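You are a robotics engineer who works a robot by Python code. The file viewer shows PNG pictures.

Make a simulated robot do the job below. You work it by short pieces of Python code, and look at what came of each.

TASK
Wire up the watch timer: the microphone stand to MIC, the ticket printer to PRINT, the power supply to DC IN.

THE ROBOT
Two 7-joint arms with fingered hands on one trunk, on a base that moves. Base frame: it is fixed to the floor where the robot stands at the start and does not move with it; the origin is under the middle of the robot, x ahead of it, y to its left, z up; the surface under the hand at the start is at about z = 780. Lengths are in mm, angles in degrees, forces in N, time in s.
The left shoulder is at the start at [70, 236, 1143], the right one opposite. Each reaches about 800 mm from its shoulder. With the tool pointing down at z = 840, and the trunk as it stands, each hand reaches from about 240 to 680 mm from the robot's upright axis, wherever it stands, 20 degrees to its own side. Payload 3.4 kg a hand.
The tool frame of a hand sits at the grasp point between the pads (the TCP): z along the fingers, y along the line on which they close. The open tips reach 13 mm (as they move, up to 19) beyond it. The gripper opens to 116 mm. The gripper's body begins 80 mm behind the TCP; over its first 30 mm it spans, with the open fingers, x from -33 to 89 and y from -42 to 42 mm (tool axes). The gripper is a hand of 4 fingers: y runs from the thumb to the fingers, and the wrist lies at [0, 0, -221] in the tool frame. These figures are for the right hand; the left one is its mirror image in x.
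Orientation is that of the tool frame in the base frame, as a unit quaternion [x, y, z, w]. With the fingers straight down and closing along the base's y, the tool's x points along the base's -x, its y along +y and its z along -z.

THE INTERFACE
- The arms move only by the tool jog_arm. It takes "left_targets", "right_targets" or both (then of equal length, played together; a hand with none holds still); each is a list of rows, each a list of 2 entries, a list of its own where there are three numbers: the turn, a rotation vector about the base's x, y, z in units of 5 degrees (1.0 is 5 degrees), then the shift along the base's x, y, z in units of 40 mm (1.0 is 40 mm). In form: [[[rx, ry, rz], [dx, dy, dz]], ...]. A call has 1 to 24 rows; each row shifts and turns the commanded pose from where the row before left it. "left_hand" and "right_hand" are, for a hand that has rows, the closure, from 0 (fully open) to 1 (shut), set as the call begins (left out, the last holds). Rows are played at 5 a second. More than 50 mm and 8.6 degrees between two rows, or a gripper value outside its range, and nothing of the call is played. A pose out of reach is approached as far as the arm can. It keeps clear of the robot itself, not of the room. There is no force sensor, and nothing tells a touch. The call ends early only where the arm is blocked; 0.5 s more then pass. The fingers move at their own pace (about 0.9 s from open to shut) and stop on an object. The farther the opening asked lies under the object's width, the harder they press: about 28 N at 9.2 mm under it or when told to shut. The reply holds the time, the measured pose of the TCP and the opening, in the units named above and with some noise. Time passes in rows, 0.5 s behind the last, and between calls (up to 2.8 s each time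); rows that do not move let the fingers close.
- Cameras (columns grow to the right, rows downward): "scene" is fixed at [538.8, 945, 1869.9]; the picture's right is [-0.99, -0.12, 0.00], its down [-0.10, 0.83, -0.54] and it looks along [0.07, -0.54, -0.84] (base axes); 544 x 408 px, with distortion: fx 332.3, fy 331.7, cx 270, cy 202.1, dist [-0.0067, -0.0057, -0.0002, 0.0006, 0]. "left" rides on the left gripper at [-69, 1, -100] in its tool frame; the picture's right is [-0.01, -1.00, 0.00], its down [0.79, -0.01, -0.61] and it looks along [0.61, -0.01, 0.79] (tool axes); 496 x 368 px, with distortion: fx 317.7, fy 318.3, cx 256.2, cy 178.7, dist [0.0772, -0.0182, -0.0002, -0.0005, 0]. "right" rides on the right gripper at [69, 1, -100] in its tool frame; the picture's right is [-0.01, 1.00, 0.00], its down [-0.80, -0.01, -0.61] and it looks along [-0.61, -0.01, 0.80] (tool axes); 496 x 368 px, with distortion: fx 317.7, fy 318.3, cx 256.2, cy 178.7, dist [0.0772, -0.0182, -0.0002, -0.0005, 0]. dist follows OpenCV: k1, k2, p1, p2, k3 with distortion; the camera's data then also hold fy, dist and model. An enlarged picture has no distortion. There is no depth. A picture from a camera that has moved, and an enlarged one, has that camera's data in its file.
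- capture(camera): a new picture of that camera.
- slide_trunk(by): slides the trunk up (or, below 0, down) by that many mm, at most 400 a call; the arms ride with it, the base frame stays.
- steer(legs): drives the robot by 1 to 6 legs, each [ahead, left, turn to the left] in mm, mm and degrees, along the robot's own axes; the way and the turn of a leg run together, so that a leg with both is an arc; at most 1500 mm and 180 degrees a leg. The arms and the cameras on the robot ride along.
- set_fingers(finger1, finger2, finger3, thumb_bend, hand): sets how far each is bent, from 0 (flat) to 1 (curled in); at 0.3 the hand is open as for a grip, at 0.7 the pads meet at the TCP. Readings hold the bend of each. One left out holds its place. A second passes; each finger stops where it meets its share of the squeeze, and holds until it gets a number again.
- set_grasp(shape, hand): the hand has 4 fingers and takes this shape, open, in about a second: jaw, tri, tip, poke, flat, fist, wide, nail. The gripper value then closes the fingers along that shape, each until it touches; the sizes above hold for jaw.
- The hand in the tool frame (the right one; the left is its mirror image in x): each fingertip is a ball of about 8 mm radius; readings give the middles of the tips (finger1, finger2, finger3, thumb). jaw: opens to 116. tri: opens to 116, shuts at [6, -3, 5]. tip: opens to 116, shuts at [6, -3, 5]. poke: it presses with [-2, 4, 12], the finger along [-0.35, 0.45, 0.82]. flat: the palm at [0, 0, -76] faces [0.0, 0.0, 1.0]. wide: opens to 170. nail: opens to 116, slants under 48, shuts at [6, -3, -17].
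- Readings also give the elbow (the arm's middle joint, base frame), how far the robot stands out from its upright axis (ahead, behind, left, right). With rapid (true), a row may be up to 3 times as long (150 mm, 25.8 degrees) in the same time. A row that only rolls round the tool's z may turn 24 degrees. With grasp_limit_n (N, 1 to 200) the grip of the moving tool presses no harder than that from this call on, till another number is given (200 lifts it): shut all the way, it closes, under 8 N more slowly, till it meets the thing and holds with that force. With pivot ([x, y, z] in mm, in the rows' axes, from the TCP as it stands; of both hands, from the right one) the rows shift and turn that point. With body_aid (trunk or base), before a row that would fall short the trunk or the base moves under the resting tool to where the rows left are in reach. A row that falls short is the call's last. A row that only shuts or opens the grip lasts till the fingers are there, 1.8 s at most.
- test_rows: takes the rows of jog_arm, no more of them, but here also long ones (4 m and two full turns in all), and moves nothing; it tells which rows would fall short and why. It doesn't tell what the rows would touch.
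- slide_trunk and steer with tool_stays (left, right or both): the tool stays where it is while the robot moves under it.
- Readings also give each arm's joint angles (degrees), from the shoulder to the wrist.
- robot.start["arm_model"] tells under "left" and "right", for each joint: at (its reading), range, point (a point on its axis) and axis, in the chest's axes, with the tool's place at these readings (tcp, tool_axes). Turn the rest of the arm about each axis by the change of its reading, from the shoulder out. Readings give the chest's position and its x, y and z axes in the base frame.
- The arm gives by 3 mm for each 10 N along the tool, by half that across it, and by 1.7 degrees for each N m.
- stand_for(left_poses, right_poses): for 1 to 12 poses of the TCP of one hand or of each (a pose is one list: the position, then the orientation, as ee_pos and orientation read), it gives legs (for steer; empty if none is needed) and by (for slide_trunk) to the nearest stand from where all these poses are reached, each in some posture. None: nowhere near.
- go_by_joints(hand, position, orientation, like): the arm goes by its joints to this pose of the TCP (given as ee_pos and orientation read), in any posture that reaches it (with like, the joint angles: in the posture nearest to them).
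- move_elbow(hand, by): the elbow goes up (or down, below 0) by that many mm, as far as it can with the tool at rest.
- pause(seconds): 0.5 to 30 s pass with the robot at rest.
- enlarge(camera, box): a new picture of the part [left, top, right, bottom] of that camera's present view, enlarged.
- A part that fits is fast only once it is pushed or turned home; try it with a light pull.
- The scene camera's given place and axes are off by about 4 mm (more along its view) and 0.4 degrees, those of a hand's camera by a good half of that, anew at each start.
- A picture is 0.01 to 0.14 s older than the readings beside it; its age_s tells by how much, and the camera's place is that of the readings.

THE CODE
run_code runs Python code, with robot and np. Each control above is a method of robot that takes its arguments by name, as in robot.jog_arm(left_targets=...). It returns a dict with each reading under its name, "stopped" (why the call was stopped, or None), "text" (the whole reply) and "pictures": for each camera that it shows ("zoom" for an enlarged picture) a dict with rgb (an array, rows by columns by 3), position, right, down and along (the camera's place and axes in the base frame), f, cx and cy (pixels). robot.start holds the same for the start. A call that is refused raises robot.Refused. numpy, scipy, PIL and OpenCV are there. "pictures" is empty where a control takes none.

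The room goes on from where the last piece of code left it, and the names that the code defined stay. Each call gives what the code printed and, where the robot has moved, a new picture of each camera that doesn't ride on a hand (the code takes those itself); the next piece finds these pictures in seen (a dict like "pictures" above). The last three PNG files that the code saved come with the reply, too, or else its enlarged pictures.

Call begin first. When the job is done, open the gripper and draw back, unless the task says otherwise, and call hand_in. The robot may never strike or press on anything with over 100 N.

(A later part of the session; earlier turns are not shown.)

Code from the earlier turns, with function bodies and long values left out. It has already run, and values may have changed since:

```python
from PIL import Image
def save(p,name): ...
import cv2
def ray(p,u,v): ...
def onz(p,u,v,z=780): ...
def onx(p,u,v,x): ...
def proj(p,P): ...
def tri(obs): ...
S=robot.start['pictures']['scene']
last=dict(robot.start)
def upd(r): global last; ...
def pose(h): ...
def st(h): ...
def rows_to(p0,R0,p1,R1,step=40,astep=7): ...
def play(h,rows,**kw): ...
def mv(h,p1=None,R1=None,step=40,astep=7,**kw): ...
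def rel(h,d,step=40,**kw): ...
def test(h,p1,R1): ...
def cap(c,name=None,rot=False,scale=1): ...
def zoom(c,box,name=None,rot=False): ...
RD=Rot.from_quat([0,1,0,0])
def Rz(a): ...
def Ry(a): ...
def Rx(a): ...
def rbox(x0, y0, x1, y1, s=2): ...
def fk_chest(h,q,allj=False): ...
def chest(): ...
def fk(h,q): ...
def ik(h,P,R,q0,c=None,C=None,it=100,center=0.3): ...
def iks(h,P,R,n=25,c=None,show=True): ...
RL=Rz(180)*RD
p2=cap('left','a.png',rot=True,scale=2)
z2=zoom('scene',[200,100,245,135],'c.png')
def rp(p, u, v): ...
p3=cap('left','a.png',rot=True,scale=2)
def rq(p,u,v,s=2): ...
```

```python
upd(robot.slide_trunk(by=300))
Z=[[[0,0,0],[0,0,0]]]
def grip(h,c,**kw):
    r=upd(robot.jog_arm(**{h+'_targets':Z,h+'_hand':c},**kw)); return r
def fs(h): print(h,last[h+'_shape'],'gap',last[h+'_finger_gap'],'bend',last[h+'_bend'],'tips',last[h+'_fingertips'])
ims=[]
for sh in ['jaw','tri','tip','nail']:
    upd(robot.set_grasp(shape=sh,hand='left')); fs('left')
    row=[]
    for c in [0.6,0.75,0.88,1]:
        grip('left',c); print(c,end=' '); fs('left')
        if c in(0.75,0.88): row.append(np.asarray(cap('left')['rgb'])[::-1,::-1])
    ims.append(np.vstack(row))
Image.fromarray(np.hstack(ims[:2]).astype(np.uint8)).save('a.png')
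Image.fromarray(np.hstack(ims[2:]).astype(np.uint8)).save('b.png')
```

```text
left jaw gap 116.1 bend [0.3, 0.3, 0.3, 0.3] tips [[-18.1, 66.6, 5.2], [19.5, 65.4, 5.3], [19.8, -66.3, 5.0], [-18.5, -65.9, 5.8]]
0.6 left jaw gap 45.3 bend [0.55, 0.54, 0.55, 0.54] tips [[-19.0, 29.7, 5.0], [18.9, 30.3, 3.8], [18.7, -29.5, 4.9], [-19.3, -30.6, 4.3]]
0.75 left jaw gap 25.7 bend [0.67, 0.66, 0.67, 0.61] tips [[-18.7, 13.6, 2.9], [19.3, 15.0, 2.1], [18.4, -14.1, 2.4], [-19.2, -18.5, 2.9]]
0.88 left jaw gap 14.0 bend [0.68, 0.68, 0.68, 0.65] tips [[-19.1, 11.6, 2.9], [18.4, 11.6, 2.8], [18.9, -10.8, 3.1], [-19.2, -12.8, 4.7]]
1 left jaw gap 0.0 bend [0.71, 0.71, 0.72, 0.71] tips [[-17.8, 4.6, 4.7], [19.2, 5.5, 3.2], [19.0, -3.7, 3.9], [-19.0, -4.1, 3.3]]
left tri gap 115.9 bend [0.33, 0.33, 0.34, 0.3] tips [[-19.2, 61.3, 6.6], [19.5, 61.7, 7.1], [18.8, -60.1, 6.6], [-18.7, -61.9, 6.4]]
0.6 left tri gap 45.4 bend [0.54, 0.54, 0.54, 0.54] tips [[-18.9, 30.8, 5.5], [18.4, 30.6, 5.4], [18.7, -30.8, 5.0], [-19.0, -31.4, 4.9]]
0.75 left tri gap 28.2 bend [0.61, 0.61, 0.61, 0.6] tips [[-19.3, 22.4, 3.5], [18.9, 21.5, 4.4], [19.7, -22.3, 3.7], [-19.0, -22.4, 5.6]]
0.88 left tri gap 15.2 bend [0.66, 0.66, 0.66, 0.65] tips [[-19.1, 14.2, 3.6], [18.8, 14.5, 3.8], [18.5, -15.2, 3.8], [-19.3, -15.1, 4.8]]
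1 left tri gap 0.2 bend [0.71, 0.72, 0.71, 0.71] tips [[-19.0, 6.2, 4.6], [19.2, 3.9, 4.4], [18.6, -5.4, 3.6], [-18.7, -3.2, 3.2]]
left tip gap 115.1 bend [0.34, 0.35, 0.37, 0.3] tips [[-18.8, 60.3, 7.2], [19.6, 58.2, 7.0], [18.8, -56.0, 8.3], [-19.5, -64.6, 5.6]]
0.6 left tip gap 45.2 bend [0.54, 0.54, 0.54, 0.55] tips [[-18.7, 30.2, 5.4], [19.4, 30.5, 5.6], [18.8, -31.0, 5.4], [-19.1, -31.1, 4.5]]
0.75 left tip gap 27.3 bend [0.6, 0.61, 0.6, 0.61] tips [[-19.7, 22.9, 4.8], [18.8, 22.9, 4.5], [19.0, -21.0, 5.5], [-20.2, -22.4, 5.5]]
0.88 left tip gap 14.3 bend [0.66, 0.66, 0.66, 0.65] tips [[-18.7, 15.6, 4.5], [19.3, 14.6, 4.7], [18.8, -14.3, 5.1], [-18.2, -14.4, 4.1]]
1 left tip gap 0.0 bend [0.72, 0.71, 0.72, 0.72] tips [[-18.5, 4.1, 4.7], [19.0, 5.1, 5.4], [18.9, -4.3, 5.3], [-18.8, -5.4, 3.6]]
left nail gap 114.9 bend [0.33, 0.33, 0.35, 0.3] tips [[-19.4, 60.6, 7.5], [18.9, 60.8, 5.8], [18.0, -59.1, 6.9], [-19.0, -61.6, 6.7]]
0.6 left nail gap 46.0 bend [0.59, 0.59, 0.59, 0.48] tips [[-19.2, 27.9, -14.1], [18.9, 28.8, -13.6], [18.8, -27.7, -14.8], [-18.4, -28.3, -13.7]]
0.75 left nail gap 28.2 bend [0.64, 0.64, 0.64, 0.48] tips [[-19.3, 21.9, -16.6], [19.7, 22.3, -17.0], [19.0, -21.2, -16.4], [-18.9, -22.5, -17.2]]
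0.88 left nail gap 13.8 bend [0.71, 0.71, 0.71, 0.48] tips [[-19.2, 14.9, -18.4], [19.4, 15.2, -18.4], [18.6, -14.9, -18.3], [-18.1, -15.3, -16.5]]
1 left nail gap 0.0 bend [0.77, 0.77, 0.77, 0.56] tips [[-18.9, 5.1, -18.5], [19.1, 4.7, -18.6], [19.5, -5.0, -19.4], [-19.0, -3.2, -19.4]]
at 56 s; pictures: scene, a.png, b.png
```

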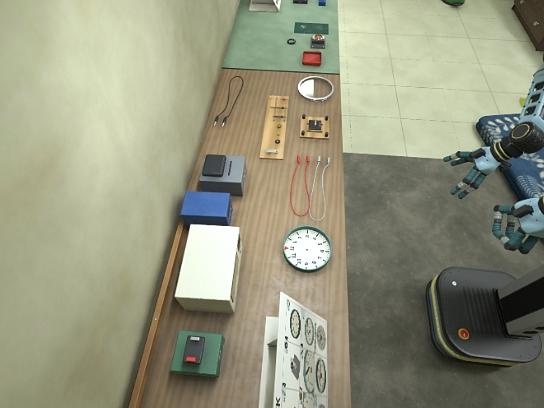

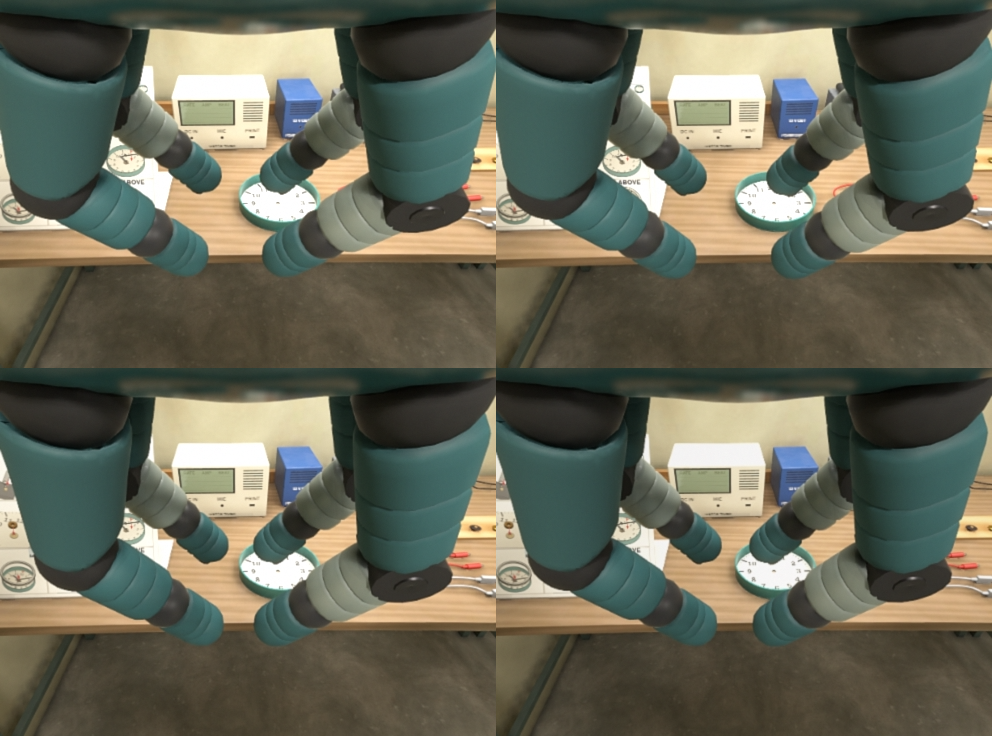

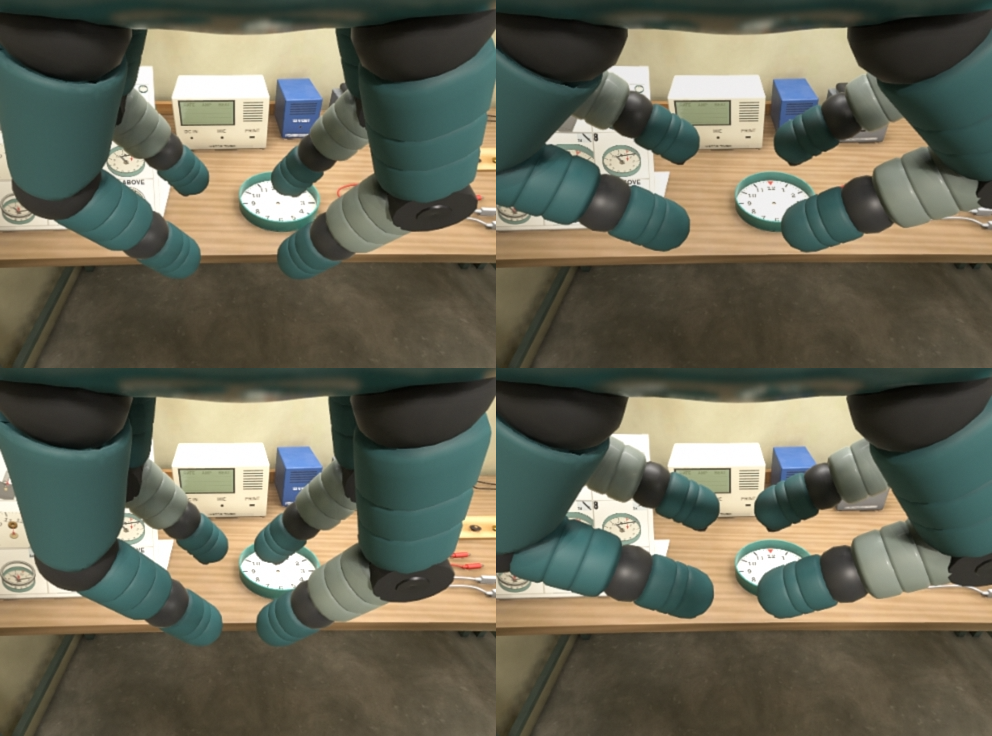

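```python
grip('left',0.85); fs('left')
zoom('left',rbox(100,80,400,290,1),'a.png',rot=True)
upd(robot.set_fingers(finger1=0.1,thumb_bend=0.1,hand='left')); fs('left')
cap('left','b.png',rot=True)
upd(robot.set_fingers(finger1=0.0,thumb_bend=0.0,finger2=0.62,finger3=0.62,hand='left')); fs('left')
cap('left','c.png',rot=True)
for uv in [(400,243),(429,248),(346,225),(350,268)]: print(uv,[onz(S,*uv,z) for z in (200,300)])
print('wall',onz(S,208,121),onz(S,221,70),onz(S,190,182))
```

```text
left nail gap 16.9 bend [0.7, 0.7, 0.7, 0.48] tips [[-19.0, 17.2, -16.4], [18.7, 15.4, -16.6], [19.0, -16.5, -17.9], [-19.1, -16.9, -16.6]]
left fingers gap 77.0 bend [0.53, 0.69, 0.7, 0.4] tips [[-18.5, 33.0, -4.4], [18.7, 17.3, -16.9], [19.0, -16.5, -17.9], [-18.7, -58.1, 2.4]]
left fingers gap 138.5 bend [0.33, 0.72, 0.72, 0.08] tips [[-18.6, 61.1, 0.6], [19.4, 8.7, -5.2], [19.5, -7.8, -6.0], [-19.7, -91.6, -10.6]]
(400, 243) [array([-79.65,  57.36, 200.  ]), array([-42.61, 110.51, 300.  ])]
(429, 248) [array([-235.52,   69.27,  200.  ]), array([-189.15,  121.71,  300.  ])]
(346, 225) [array([217.41, -21.58, 200.  ]), array([236.65,  36.3 , 300.  ])]
(350, 268) [array([197.04, 238.18, 200.  ]), array([217.5 , 280.51, 300.  ])]
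wall [ 962.69 -163.72  780.  ] [ 978.95 -544.79  780.  ] [957.83 189.31 780.  ]
at 60 s; pictures: scene, a.png, b.png, c.png
```

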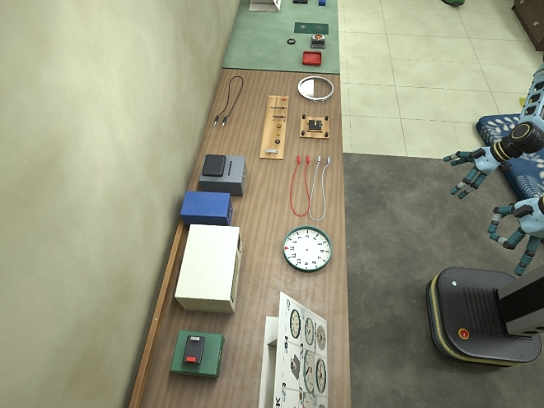

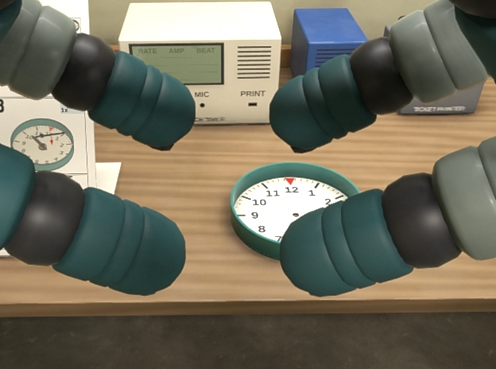

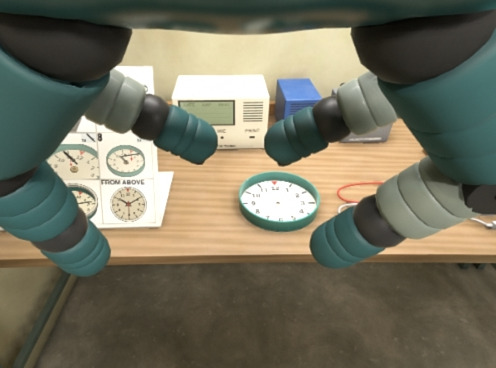

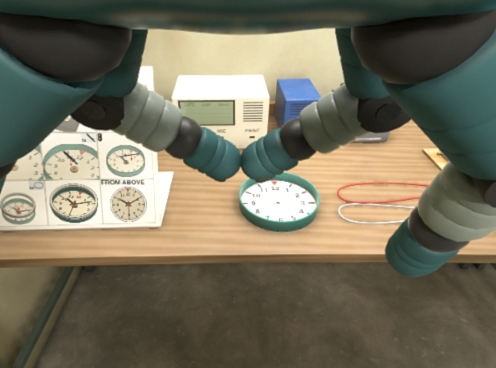

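```python
upd(robot.set_grasp(shape='jaw',hand='left')); grip('left',0)
st('left')
c,C=chest()
def gbj(h,P,R,like):
    return upd(robot.go_by_joints(hand=h,position=[float(x) for x in P],orientation=R.as_quat().tolist(),like=[float(x) for x in like]))
Pl=c+[500,230,-130]; Pr=c+[500,-230,-130]
ql=ik('left',Pl,Ry(-10)*RL,[100,35,-90,100,90,-80,-25]); qr=ik('right',Pr,Ry(-10)*RD,[100,35,-90,100,90,-80,-25])
print(ql,qr)
gbj('right',Pr,Ry(-10)*RD,qr[0]); st('right')
gbj('left',Pl,Ry(-10)*RL,ql[0]); st('left')
```

```text
left t 61.5 pos [  34.1  521.4 1148.4] x [ 0.97 -0.    0.26] y [-0. -1.  0.] z [ 0.26 -0.   -0.97] gap 115.6 
  J [131.6, 34.2, -108.7, 101.9, -69.2, 82.7, 152.6] elbow [-188.6, 776.9, 1350.2] base [-446.4, 411.5, -0.3] chestz 1194.5
(array([104.38,  54.1 , -92.18, 103.28,  92.81, -90.72, -40.83]), np.float64(7.211740934833065e-16), np.float64(24.28104734640644), array([-198.11,  851.86, 1239.19])) (array([104.42,  54.07, -92.2 , 103.27,  92.81, -90.74, -40.85]), np.float64(1.3832698298957875e-15), np.float64(24.255711360221326), array([-198.22,  -29.78, 1239.06]))
right t 66.9 pos [  56.   180.9 1064.5] x [-0.99  0.   -0.17] y [-0.  1.  0.] z [ 0.17  0.   -0.99] gap 116.2 
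  J [102.3, 54.4, -88.8, 103.5, 92.2, -92.7, -40.8] elbow [-198.8, -33.2, 1230.7] base [-446.4, 411.5, -0.3] chestz 1191.7
left t 70.5 pos [  57.3  639.6 1064.8] x [ 0.98 -0.    0.18] y [-0. -1.  0.] z [ 0.18 -0.   -0.98] gap 115.6 
  J [99.3, 54.7, -86.7, 104.5, 90.2, -92.5, -40.2] elbow [-197.0, 855.2, 1228.4] base [-446.4, 411.5, -0.3] chestz 1199.7
at 71 s; pictures: scene
```

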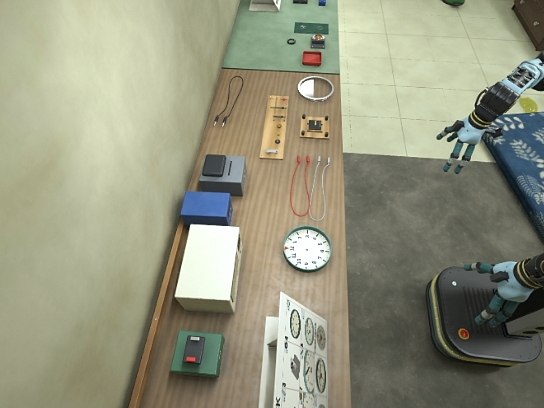

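```python
upd(robot.steer(legs=[[250,0,0],[0,-560,0],[150,0,0]])); st('left');st('right')
p6=cap('left','a.png',rot=True,scale=2)
p7=cap('right','b.png',rot=True,scale=2)
```

```text
left t 77.2 pos [ 450.9   67.9 1063.5] x [0.99 0.   0.17] y [ 0. -1.  0.] z [ 0.17  0.   -0.99] gap 115.6 
  J [99.3, 54.6, -86.7, 104.4, 90.2, -92.6, -40.2] elbow [197.4, 282.7, 1229.7] base [-51.9, -157.7, 0.1] chestz 1200.6
right t 77.2 pos [ 451.7 -390.6 1063.4] x [-0.99 -0.   -0.17] y [-0.  1. -0.] z [ 0.17  0.   -0.99] gap 116.2 
  J [100.3, 54.7, -87.9, 104.3, 90.7, -92.0, -40.4] elbow [196.5, -604.7, 1235.4] base [-51.9, -157.7, 0.1] chestz 1200.6
at 77 s; pictures: scene, a.png, b.png
```

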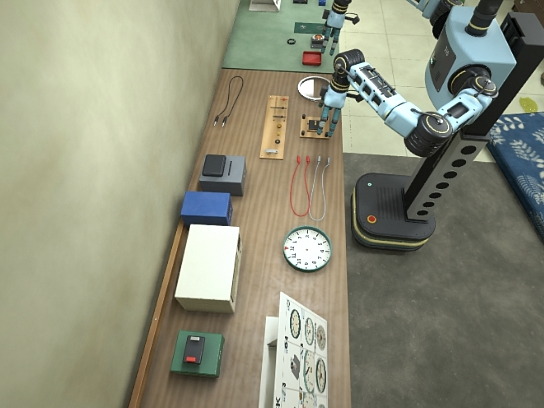

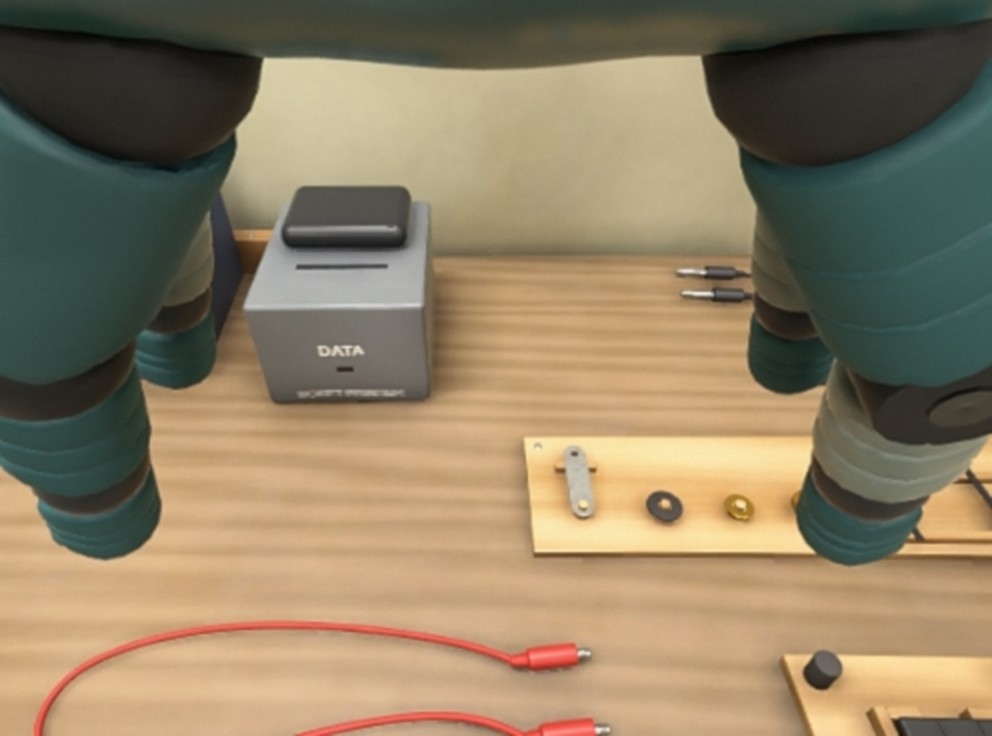

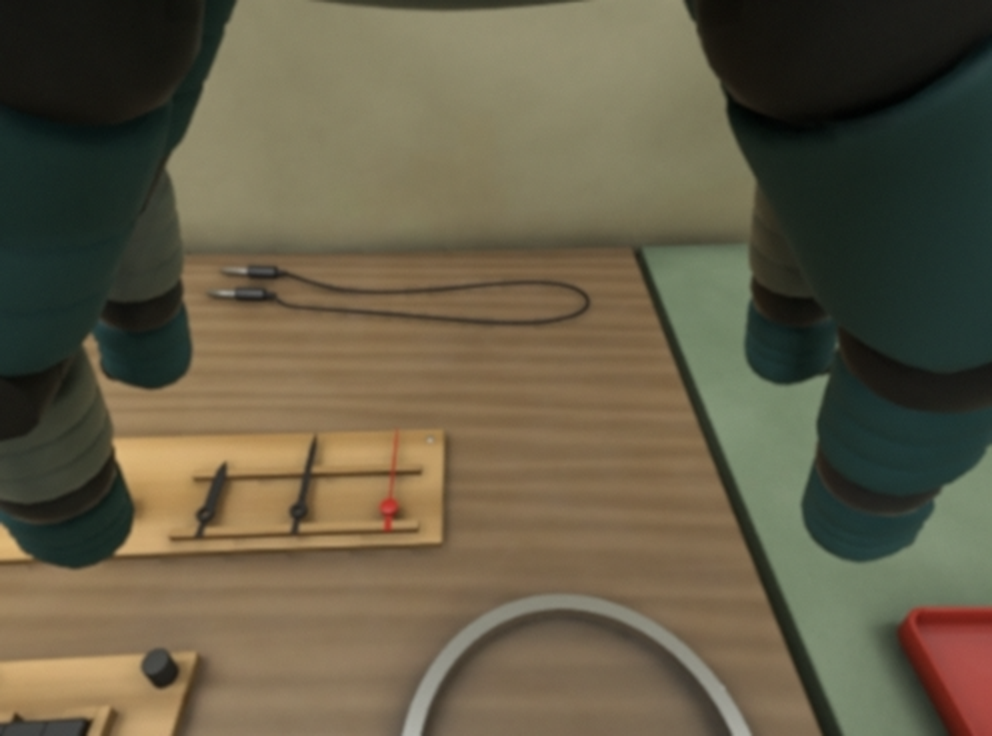

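```python
print(tri([rq(p6,678,272),rq(p7,222,271),(z2,174,303)]),tri([rq(p6,681,294),rq(p7,210,294),(z2,271,316)]))
print('wall',onz(*rq(p6,600,255)),onz(*rq(p7,300,252)),onz(*rq(p7,630,248)))
upd(robot.steer(legs=[[290,0,0]])); st('left');st('right')
for i in range(4):
    upd(robot.pause(seconds=0.5)); print(last['left_ee_pos'],last['left_orientation'],last['robot x, y, heading'])
test('left',[830,-170,930],RL)
```

```text
(array([ 925.85, -132.03,  783.28]), [0.4, 0.71, 0.82]) (array([ 887.91, -129.36,  782.16]), [1.96, 1.17, 1.51])
wall [962.8  -58.15 780.  ] [ 966.7  -201.68  780.  ] [ 970.44 -558.64  780.  ]
left t 79.6 pos [ 735.8   66.6 1065.4] x [ 0.98 -0.    0.18] y [-0. -1.  0.] z [ 0.18 -0.   -0.98] gap 115.6 
  J [99.4, 54.8, -86.6, 104.7, 90.2, -92.7, -40.1] elbow [487.9, 281.3, 1233.9] base [235.9, -157.9, -0.3] chestz 1201.0
right t 79.6 pos [ 735.5 -390.8 1065.4] x [-0.98  0.   -0.18] y [0. 1. 0.] z [ 0.18  0.   -0.98] gap 116.2 
  J [100.4, 54.9, -87.9, 104.7, 90.8, -92.1, -40.2] elbow [482.4, -606.0, 1232.2] base [235.9, -157.9, -0.3] chestz 1201.0
[739.1, 66.6, 1065.1] [0.996, 0.0, 0.087, 0.0] [235.9, -157.9, -0.3]
[739.5, 66.6, 1064.9] [0.996, 0.0, 0.087, 0.0] [235.9, -158.0, -0.3]
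[739.4, 66.7, 1065.0] [0.996, 0.0, 0.087, 0.0] [235.9, -158.0, -0.3]
[739.4, 66.7, 1065.0] [0.996, 0.0, 0.087, 0.0] [235.9, -158.0, -0.3]
every row is in reach
left fingertips at the last pose, as now bent (base frame): [[810.0, -236.0, 925.0], [848.0, -236.0, 925.0], [849.0, -104.0, 925.0], [811.0, -104.0, 925.0]]
at 82 s; pictures: scene
```

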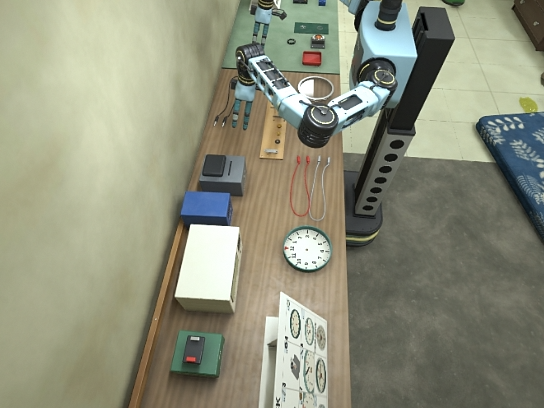

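```python
upd(robot.steer(legs=[[0,40,0],[0,0,-28]])); upd(robot.pause(seconds=1)); st('left');st('right')
print(ik('left',[886,-205,770],Rz(90)*RL,last['left_joint angles']))
test('left',[850,-230,900],Rz(90)*RL)
```

```text
left t 85.2 pos [ 787.8 -161.4 1065.4] x [ 0.86 -0.47  0.17] y [-0.48 -0.88  0.  ] z [ 0.15 -0.08 -0.98] gap 115.6 
  J [99.4, 54.6, -86.7, 104.5, 90.2, -92.6, -40.2] elbow [667.0, 147.0, 1231.4] base [238.1, -125.9, -28.7] chestz 1200.5
right t 85.2 pos [ 567.3 -565.  1063.6] x [-0.86  0.47 -0.17] y [0.48 0.88 0.  ] z [ 0.15 -0.08 -0.98] gap 116.2 
  J [100.3, 54.8, -87.9, 104.5, 90.7, -92.0, -40.3] elbow [239.6, -629.0, 1233.7] base [238.1, -125.9, -28.7] chestz 1200.5
(array([ 65.46,   7.95, -66.05,  16.05,  63.94, -72.04,  35.69]), np.float64(1.4637258483463018e-15), np.float64(14.05295788942017), array([ 639.68,  -59.86, 1096.99]))
every row is in reach
left fingertips at the last pose, as now bent (base frame): [[915.0, -249.0, 894.0], [915.0, -211.0, 894.0], [783.0, -211.0, 894.0], [783.0, -249.0, 894.0]]
at 85 s; pictures: scene
```

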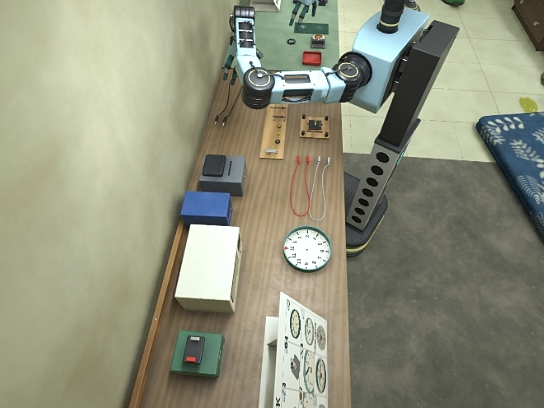

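```python
upd(robot.slide_trunk(by=-70)); upd(robot.steer(legs=[[30,0,0]]))
upd(robot.set_grasp(shape='nail',hand='left')); grip('left',0.75)
upd(robot.pause(seconds=1))
mv('left',[850,-230,890],Rz(90)*RL); st('left'); fs('left')
p8=cap('left','a.png',rot=True,scale=2)
Sc=seen['scene']
def zat(cam,p,P,half,name,rot=None):
    u,v=proj(p,P);H,W=p['rgb'].shape[:2]
    hw=half;hh=half*H/W
    u=np.clip(u,hw,W-hw);v=np.clip(v,hh,H-hh)
    return zoom(cam,[u-hw,v-hh,u+hw,v+hh],name,rot=(cam!='scene') if rot is None else rot)
z4=zat('scene',S,[850,-220,900],46,'b.png')
```

```text
left t 95.0 pos [ 850.1 -231.9  888.3] x [0.   1.   0.01] y [ 1. -0. -0.] z [ 0.    0.01 -1.  ] gap 29.0 
  J [88.1, 35.9, -89.9, 76.6, 88.5, -88.8, 69.2] elbow [713.5, 41.5, 1119.2] base [264.1, -136.9, -28.5] chestz 1128.8
left nail gap 29.0 bend [0.64, 0.64, 0.64, 0.48] tips [[-18.8, 22.5, -17.3], [18.6, 23.0, -16.7], [18.5, -22.3, -17.0], [-19.2, -23.2, -17.4]]
at 95 s; pictures: scene, a.png, b.png
```

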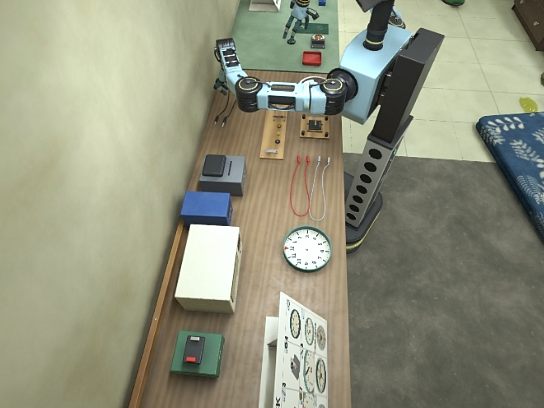

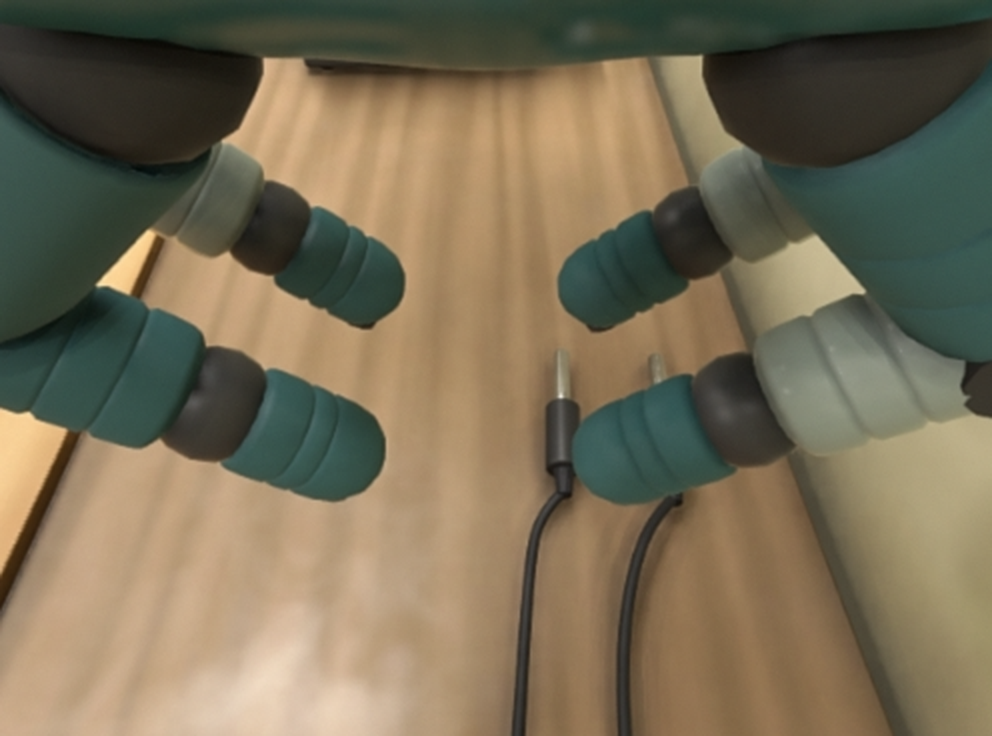

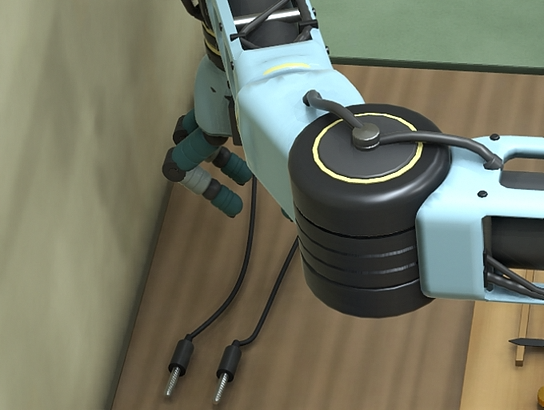

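```python
def ony(p,u,v,y):
    o,d=ray(p,u,v); return o+d*(y-o[1])/d[1]
print('knuckle',ony(z4,162,170,-213),'tip',ony(z4,233,206,-213))
print('wall',onz(*rq(p8,886,730)),onz(*rq(p8,790,455)),onz(*rq(p8,655,80)))
z5=zoom('left',rbox(470,330,710,510),'a.png',rot=True)
z6=zat('scene',S,[900,-170,785],30,'b.png')
```

```text
knuckle [ 926.14 -213.    931.74] tip [ 876.38 -213.    904.28]
wall [ 966.77 -264.99  780.  ] [ 967.45 -176.17  780.  ] [960.37  95.85 780.  ]
at 95 s; pictures: a.png, b.png
```

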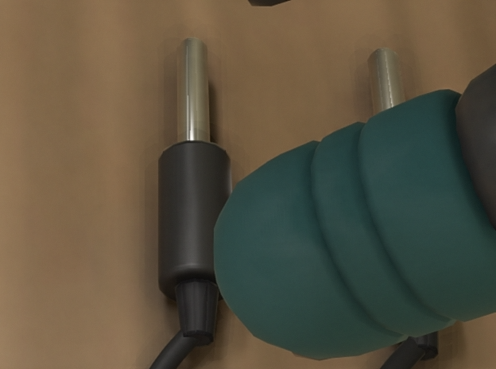

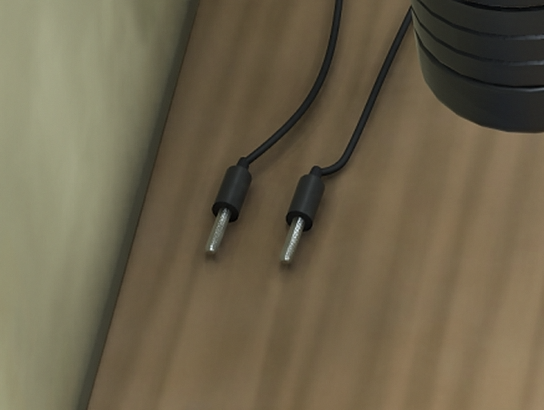

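```python
for n,uv,z in [('tip',(193,42),787),('bodyL',(159,200),787),('bodyR',(231,165),787),('bodyL2',(159,165),787),('front top',(195,141),794),('rear top',(196,265),794),('pinL',(178,100),787),('pinR',(209,100),787),('relief end',(198,338),787)]:
    print(n,onz(*rp(z5,*uv),z))
print(tri([rp(z5,193,42),(z6,286,262)]))
upd(robot.set_grasp(shape='jaw',hand='left')); grip('left',0.76); upd(robot.pause(seconds=1)); fs('left')
z4=zat('scene',S,[850,-220,900],46,'b.png')
p9=cap('left','a.png',rot=True,scale=2)
```

```text
tip [ 885.27 -131.01  787.  ]
bodyL [ 876.26 -169.08  787.  ]
bodyR [ 890.21 -161.15  787.  ]
bodyL2 [ 876.7  -161.25  787.  ]
front top [ 882.76 -160.71  794.  ]
rear top [ 881.   -186.92  794.  ]
pinL [ 881.28 -145.82  787.  ]
pinR [ 887.32 -145.77  787.  ]
relief end [ 881.33 -197.15  787.  ]
(array([ 886.05, -129.38,  785.23]), [0.48, 0.48])
left jaw gap 27.4 bend [0.61, 0.61, 0.61, 0.6] tips [[-19.6, 20.8, 4.5], [18.6, 22.0, 5.0], [19.7, -20.5, 5.4], [-18.6, -22.2, 4.5]]
at 99 s; pictures: scene, b.png, a.png
```

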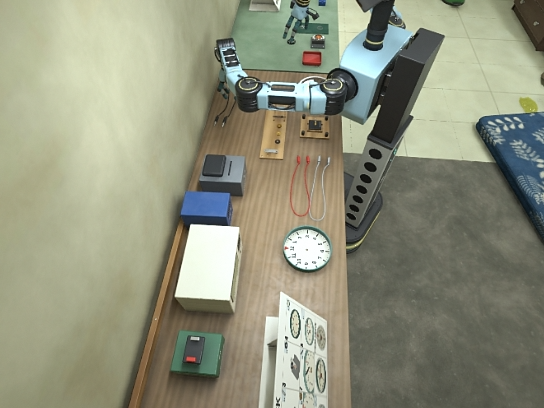

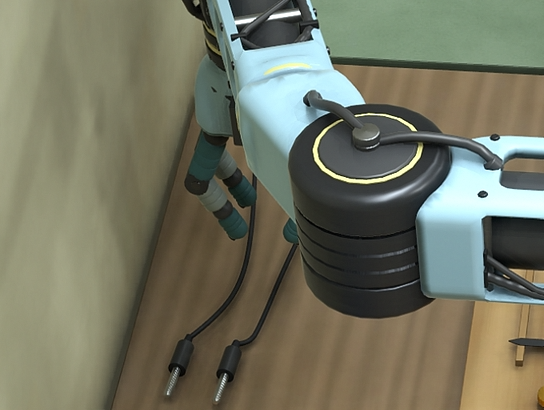

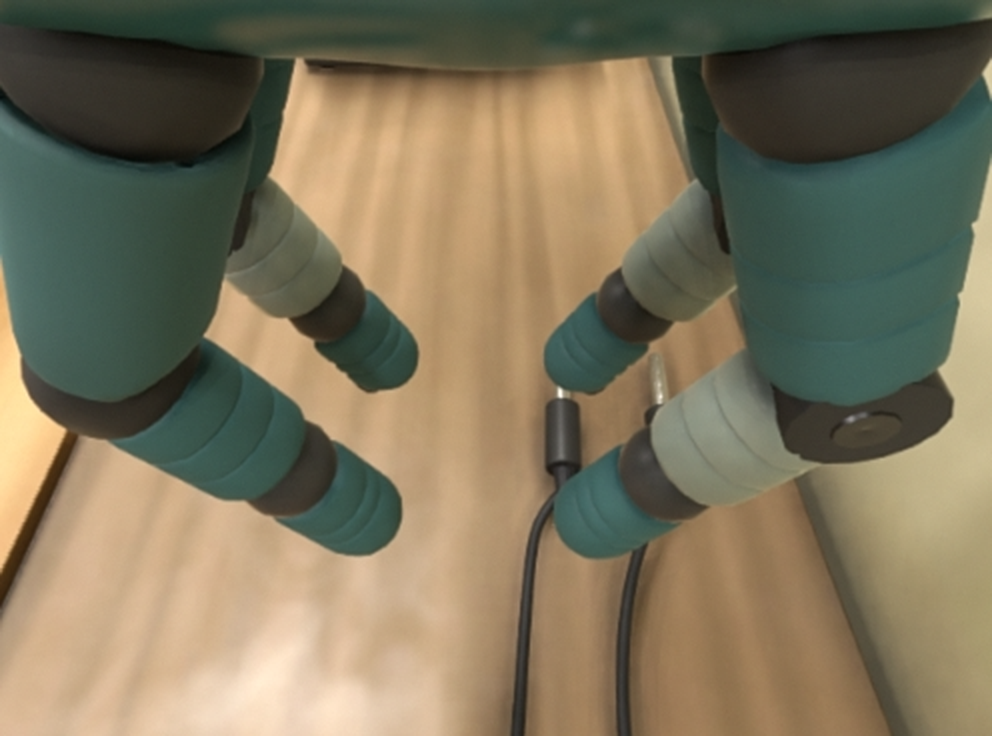

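```python
RA=Rz(86.4)*RL
mv('left',[820,-200,802],RA); mv('left',[820,-200,798],RA); st('left')
z0=pose('left')[0][2]
for i in range(1,9):
    rel('left',[0,0,-1]); p,R=pose('left')
    print(i,round(z0-i,1),p,np.array(last['left_fingertips'])[:,2],last['left_bend'],last['chest position'][2],R.as_matrix()[:,2]*57.3)
    if p[2]-(z0-i)>1.2: break
rel('left',[0,0,15]); st('left')
```

```text
left t 101.0 pos [ 820.  -198.9  797.5] x [ 0.07  1.   -0.  ] y [ 1.   -0.07 -0.  ] z [-0. -0. -1.] gap 27.4 
  J [80.1, 42.9, -95.2, 86.7, 83.5, -77.7, 69.6] elbow [705.2, 77.1, 1089.4] base [264.1, -136.9, -28.5] chestz 1129.1
1 796.5 [ 821.9 -199.1  797.5] [4.8 5.  5.4 4.5] [0.61, 0.61, 0.61, 0.6] 1129.1 [ -0.25  -0.07 -57.3 ]
2 795.5 [ 822.  -199.1  797.4] [4.8 5.  5.4 4.5] [0.61, 0.61, 0.61, 0.6] 1129.1 [ -0.25  -0.07 -57.3 ]
left t 102.7 pos [ 821.9 -198.7  811.9] x [ 0.07  1.   -0.  ] y [ 1.   -0.07 -0.  ] z [-0. -0. -1.] gap 27.4 
  J [81.1, 43.4, -94.3, 87.4, 84.1, -79.3, 69.6] elbow [706.4, 80.1, 1092.1] base [264.1, -136.8, -28.5] chestz 1129.1
at 103 s; pictures: scene
```

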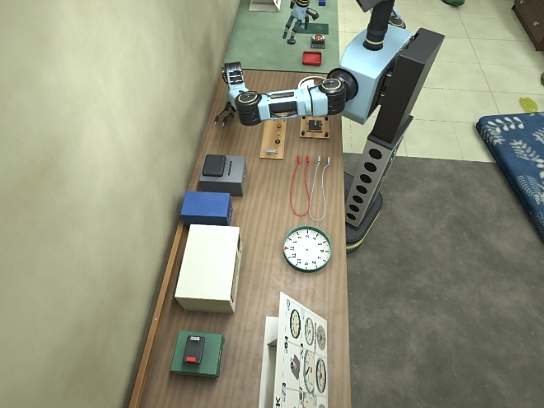

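```python
for i in range(1,9):
    rel('left',[0,0,-1]); print(i,last['left_ee_pos'])
for i in range(1,5):
    rel('left',[0,0,1]); print(i,last['left_ee_pos'])
for i in range(1,4):
    rel('left',[1,0,0]); print(i,last['left_ee_pos'])
for i in range(1,4):
    rel('left',[-1,0,0]); print(i,last['left_ee_pos'])
upd(robot.pause(seconds=2));print(last['left_ee_pos'])
```

```text
1 [821.3, -198.2, 810.4]
2 [821.2, -198.3, 810.2]
3 [820.7, -200.1, 810.3]
4 [821.4, -199.7, 809.9]
5 [821.7, -200.8, 808.5]
6 [821.7, -200.1, 807.3]
7 [821.5, -199.9, 807.0]
8 [820.2, -201.5, 804.2]
1 [820.9, -199.2, 806.1]
2 [821.2, -200.1, 807.2]
3 [820.5, -198.6, 807.9]
4 [819.6, -199.4, 810.4]
1 [821.9, -199.1, 808.3]
2 [822.0, -200.4, 808.0]
3 [823.8, -199.8, 809.3]
1 [822.3, -200.9, 808.5]
2 [821.9, -200.2, 808.9]
3 [821.8, -200.4, 809.0]
[818.8, -199.2, 808.7]
at 114 s; pictures: scene
```

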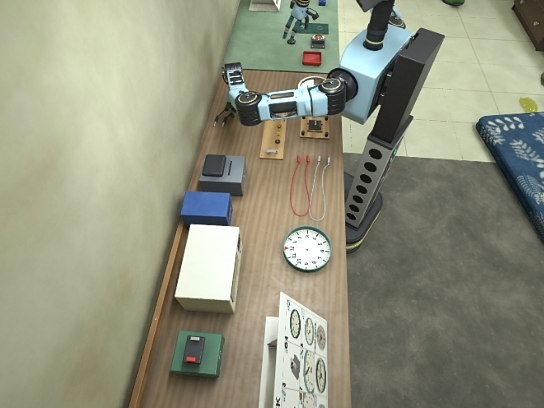

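```python
p=cap('left','a.png',rot=True,scale=2)
box=[200,150,300,224]
def g(p): return cv2.cvtColor(np.asarray(p['rgb']).astype(np.uint8),cv2.COLOR_RGB2GRAY).astype(np.float32)
u,v=proj(p,[885,-150,787]);print(u,v)
```

```text
143.1752394274189 223.07409667990459
at 114 s; pictures: a.png
```

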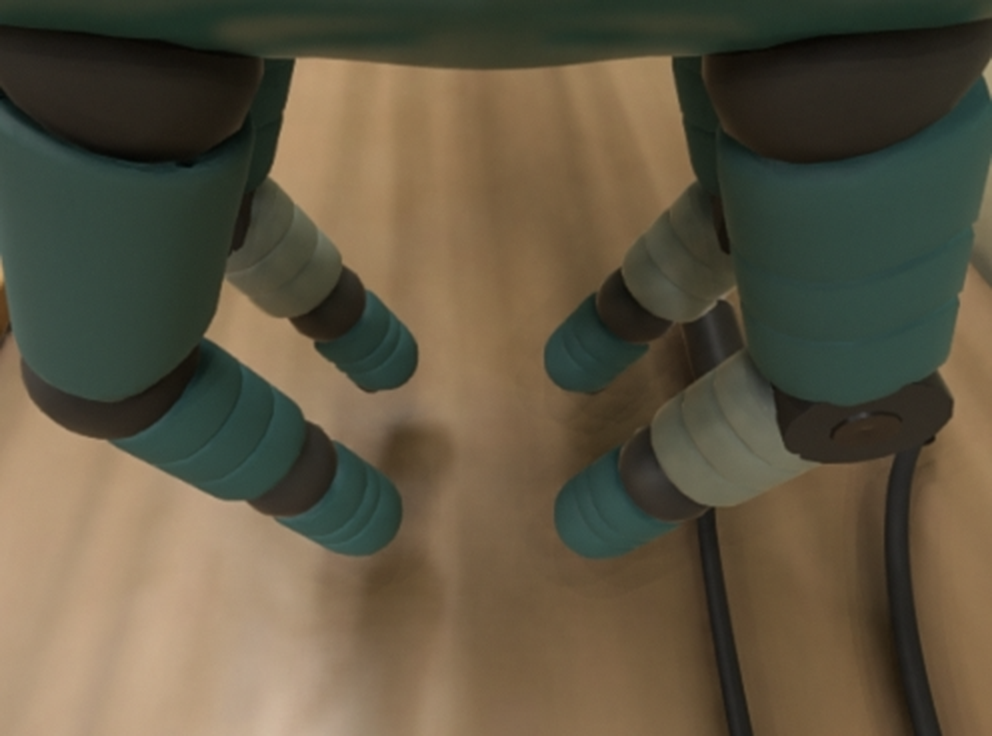

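```python
rel('left',[0,0,15]); rel('left',[61,0,0]); st('left')
p=cap('left','a.png',rot=True,scale=2)
u,v=proj(p,[884,-160,787]);print(u,v)
box=[u-41,v-31,u+41,v+31]
zs=[zoom('left',box,'b.png',rot=True)]
H,W=zs[0]['rgb'].shape[:2]
T=g(zs[0])[H//2-50:H//2+50,W//2-70:W//2+70]
def track(im,T):
    m=cv2.matchTemplate(im,T,cv2.TM_CCOEFF_NORMED);y,x=np.unravel_index(m.argmax(),m.shape)
    f=lambda a,b,c:0.5*(a-c)/(a-2*b+c)
    return np.array([x+f(*m[y,x-1:x+2]),y+f(*m[y-1:y+2,x])]),m.max()
o0=track(g(zs[0]),T)[0];sc=np.linalg.norm(zs[0]['position']-[884,-160,787])/zs[0]['f'];print(sc)
for d in [[1,0,0]]*3+[[-1,0,0]]*3+[[0,0,0]]*2+[[0,0,-1]]*3+[[0,0,1]]*3+[[0.3,0,0]]*3:
    rel('left',d); z=zoom('left',box); o,q=track(g(z),T); print(d,(o-o0)*sc,round(q,2),last['left_ee_pos'],z['position'])
```

```text
left t 115.7 pos [ 881.7 -200.6  823.9] x [ 0.07  1.   -0.  ] y [ 1.   -0.07 -0.  ] z [-0. -0. -1.] gap 27.4 
  J [83.4, 37.2, -93.9, 69.3, 88.1, -80.7, 57.2] elbow [710.3, 48.7, 1097.1] base [264.1, -136.8, -28.5] chestz 1125.1
262.08468735472434 186.5792781854072
0.09273084725135787
[1, 0, 0] [0.8  0.28] 1.0 [883.8, -199.5, 824.2] [ 881.5 -269.4  924. ]
[1, 0, 0] [1.77 0.32] 0.99 [884.8, -199.1, 824.4] [ 883.5 -269.5  924.9]
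[1, 0, 0] [2.68 0.11] 0.99 [884.7, -200.1, 824.3] [ 883.2 -269.4  923. ]
[-1, 0, 0] [2.42 0.1 ] 0.99 [884.2, -199.4, 823.7] [ 882.3 -270.9  923.8]
[-1, 0, 0] [0.85 0.3 ] 1.0 [881.8, -200.3, 823.3] [ 881.3 -269.8  923.2]
[-1, 0, 0] [0.37 0.25] 1.0 [881.5, -200.8, 823.4] [ 880. -270.  924.]
[0, 0, 0] [-0.2   0.45] 1.0 [881.4, -200.7, 823.2] [ 879.9 -269.9  923.9]
[0, 0, 0] [-0.18  0.43] 0.99 [881.4, -200.7, 823.2] [ 880.  -269.9  923.8]
[0, 0, -1] [-0.18  0.44] 1.0 [881.4, -200.7, 823.2] [ 879.9 -269.9  923.8]
[0, 0, -1] [-0.36  1.12] 1.0 [881.4, -198.8, 821.0] [ 879.7 -269.2  921.3]
[0, 0, -1] [-0.27  1.42] 0.99 [881.4, -198.9, 820.9] [ 879.7 -269.2  921.1]
[0, 0, 1] [-0.34  1.45] 0.99 [881.3, -198.9, 820.9] [ 879.6 -269.2  921.2]
[0, 0, 1] [-0.63  0.61] 0.99 [881.2, -200.4, 821.6] [ 879.7 -269.9  923.6]
[0, 0, 1] [-0.78 -0.21] 0.99 [881.8, -200.9, 824.8] [ 879.8 -269.6  924.6]
[0.3, 0, 0] [-0.9  -0.49] 0.99 [881.7, -200.7, 824.9] [ 879.7 -269.4  924.7]
[0.3, 0, 0] [-0.39 -0.48] 1.0 [881.2, -198.3, 824.9] [ 880.4 -269.3  924.2]
[0.3, 0, 0] [-0.07 -0.31] 0.99 [881.3, -198.3, 824.8] [ 880.5 -269.4  924.1]
at 123 s; pictures: scene, a.png, b.png
```

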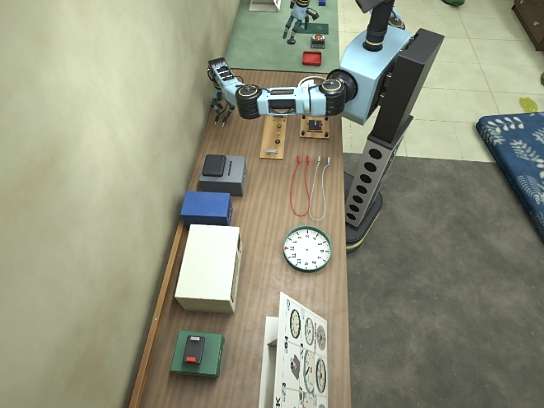

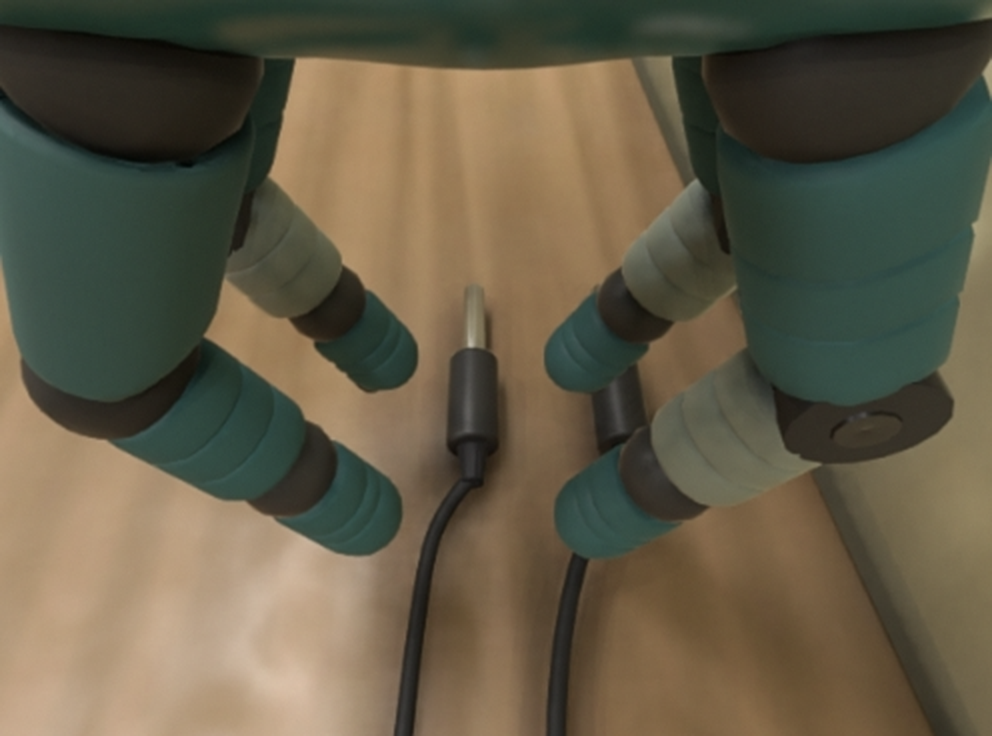

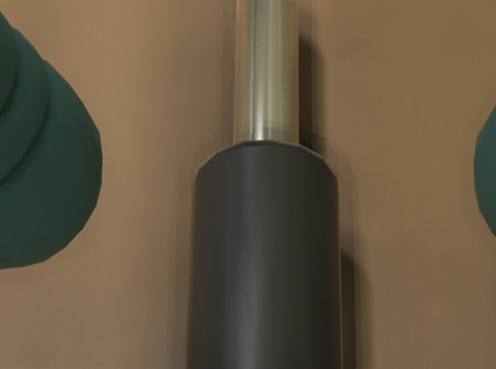

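```python
rel('left',[-61,0,0]); rel('left',[0,0,-24]); st('left')
for i in range(1,12):
    rel('left',[0,0,-1]); print(i,last['left_ee_pos'],np.array(last['left_fingertips'])[:,1:].ravel(),last['chest position'][2])
    if i>=10 or last['left_ee_pos'][2]<789: break
for i in range(1,11):
    rel('left',[0,0,1]); print(-i,last['left_ee_pos'],np.array(last['left_fingertips'])[:,1:].ravel())
rel('left',[0,0,24]); st('left')
```

```text
left t 126.1 pos [ 822.5 -200.8  797.7] x [ 0.06  1.   -0.  ] y [ 1.   -0.06 -0.  ] z [-0. -0. -1.] gap 27.4 
  J [80.2, 42.3, -95.2, 85.7, 83.7, -77.6, 69.2] elbow [710.4, 74.0, 1088.4] base [264.1, -136.8, -28.5] chestz 1129.4
1 [822.6, -201.0, 797.8] [ 22.1   4.8  22.    5.  -22.3   4.1 -22.2   4.5] 1129.4
2 [822.5, -200.2, 797.4] [ 22.1   4.8  22.    5.  -22.3   4.1 -22.2   4.5] 1129.4
3 [822.7, -199.8, 796.3] [ 22.1   4.8  22.    5.  -22.3   4.1 -22.2   4.5] 1129.4
4 [822.6, -199.7, 796.2] [ 22.1   4.8  22.    5.  -22.3   4.1 -22.2   4.5] 1129.4
5 [822.8, -200.3, 794.4] [ 22.1   4.8  22.    5.  -22.3   4.1 -22.2   4.5] 1129.4
6 [823.3, -200.9, 794.2] [ 22.1   4.8  22.    5.  -22.3   4.1 -22.2   4.5] 1129.4
7 [823.3, -200.9, 794.1] [ 22.1   4.8  22.    5.  -22.3   4.1 -22.2   4.5] 1129.5
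8 [823.2, -200.9, 793.9] [ 22.1   4.8  22.    5.  -21.    4.8 -22.2   4.5] 1129.4
9 [823.1, -200.9, 793.9] [ 22.1   4.8  22.    5.  -21.    4.8 -22.2   4.5] 1129.5
10 [823.0, -200.9, 793.8] [ 22.1   4.8  22.3   3.8 -20.9   4.5 -22.2   4.5] 1129.5
-1 [823.1, -200.8, 793.7] [ 22.1   4.6  22.3   3.8 -21.7   4.3 -22.2   4.5]
-2 [823.2, -200.9, 793.7] [ 22.1   4.6  22.3   3.8 -23.4   3.5 -22.2   4.5]
-3 [823.0, -200.8, 793.9] [ 22.    4.5  22.4   4.8 -21.2   4.5 -22.2   4.5]
-4 [823.4, -200.4, 794.6] [ 22.    4.5  22.4   4.8 -21.2   4.5 -22.2   4.5]
-5 [823.8, -200.2, 794.5] [ 22.    4.5  22.2   4.1 -21.2   4.5 -22.2   4.5]
-6 [823.6, -200.2, 794.9] [ 22.    4.5  20.4   3.5 -21.2   4.5 -22.2   4.5]
-7 [822.4, -199.7, 796.1] [ 22.    4.5  20.4   3.5 -21.2   4.5 -22.2   4.5]
-8 [822.5, -199.5, 796.2] [ 22.    4.5  20.4   3.5 -21.2   4.5 -22.2   4.5]
-9 [822.7, -199.1, 798.7] [ 22.    4.5  20.4   3.5 -21.2   4.5 -22.2   4.5]
-10 [821.9, -198.8, 800.8] [ 22.    4.5  20.4   3.5 -21.2   4.5 -22.2   4.5]
left t 136.2 pos [ 823.8 -200.   824.5] x [ 0.07  1.   -0.  ] y [ 1.   -0.07 -0.01] z [-0.01 -0.   -1.  ] gap 28.5 
  J [82.1, 43.6, -93.4, 87.7, 84.7, -80.9, 69.5] elbow [709.4, 81.1, 1095.6] base [264.1, -136.9, -28.5] chestz 1129.1
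at 136 s; pictures: scene
```

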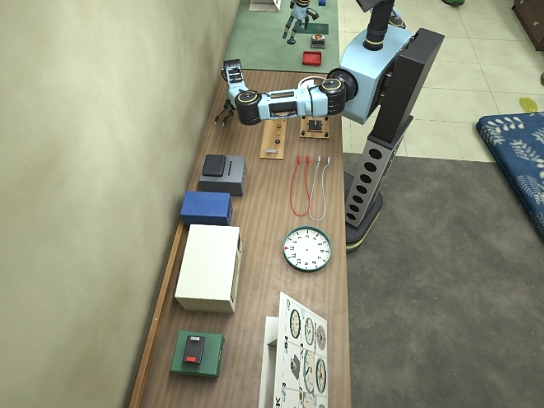

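```python
rel('left',[58.5,-1,0]); rel('left',[0,0,-14]); st('left')
p=cap('left','a.png',rot=True,scale=2)
z=zoom('left',rbox(320,220,640,560),'b.png',rot=True)
```

```text
left t 137.8 pos [ 881.3 -200.6  809.2] x [ 0.07  1.   -0.  ] y [ 1.   -0.07 -0.01] z [-0.01  0.   -1.  ] gap 28.5 
  J [82.0, 36.5, -94.3, 68.4, 87.5, -79.2, 57.2] elbow [709.9, 49.9, 1093.4] base [264.1, -136.8, -28.5] chestz 1125.2
at 138 s; pictures: scene, a.png, b.png
```

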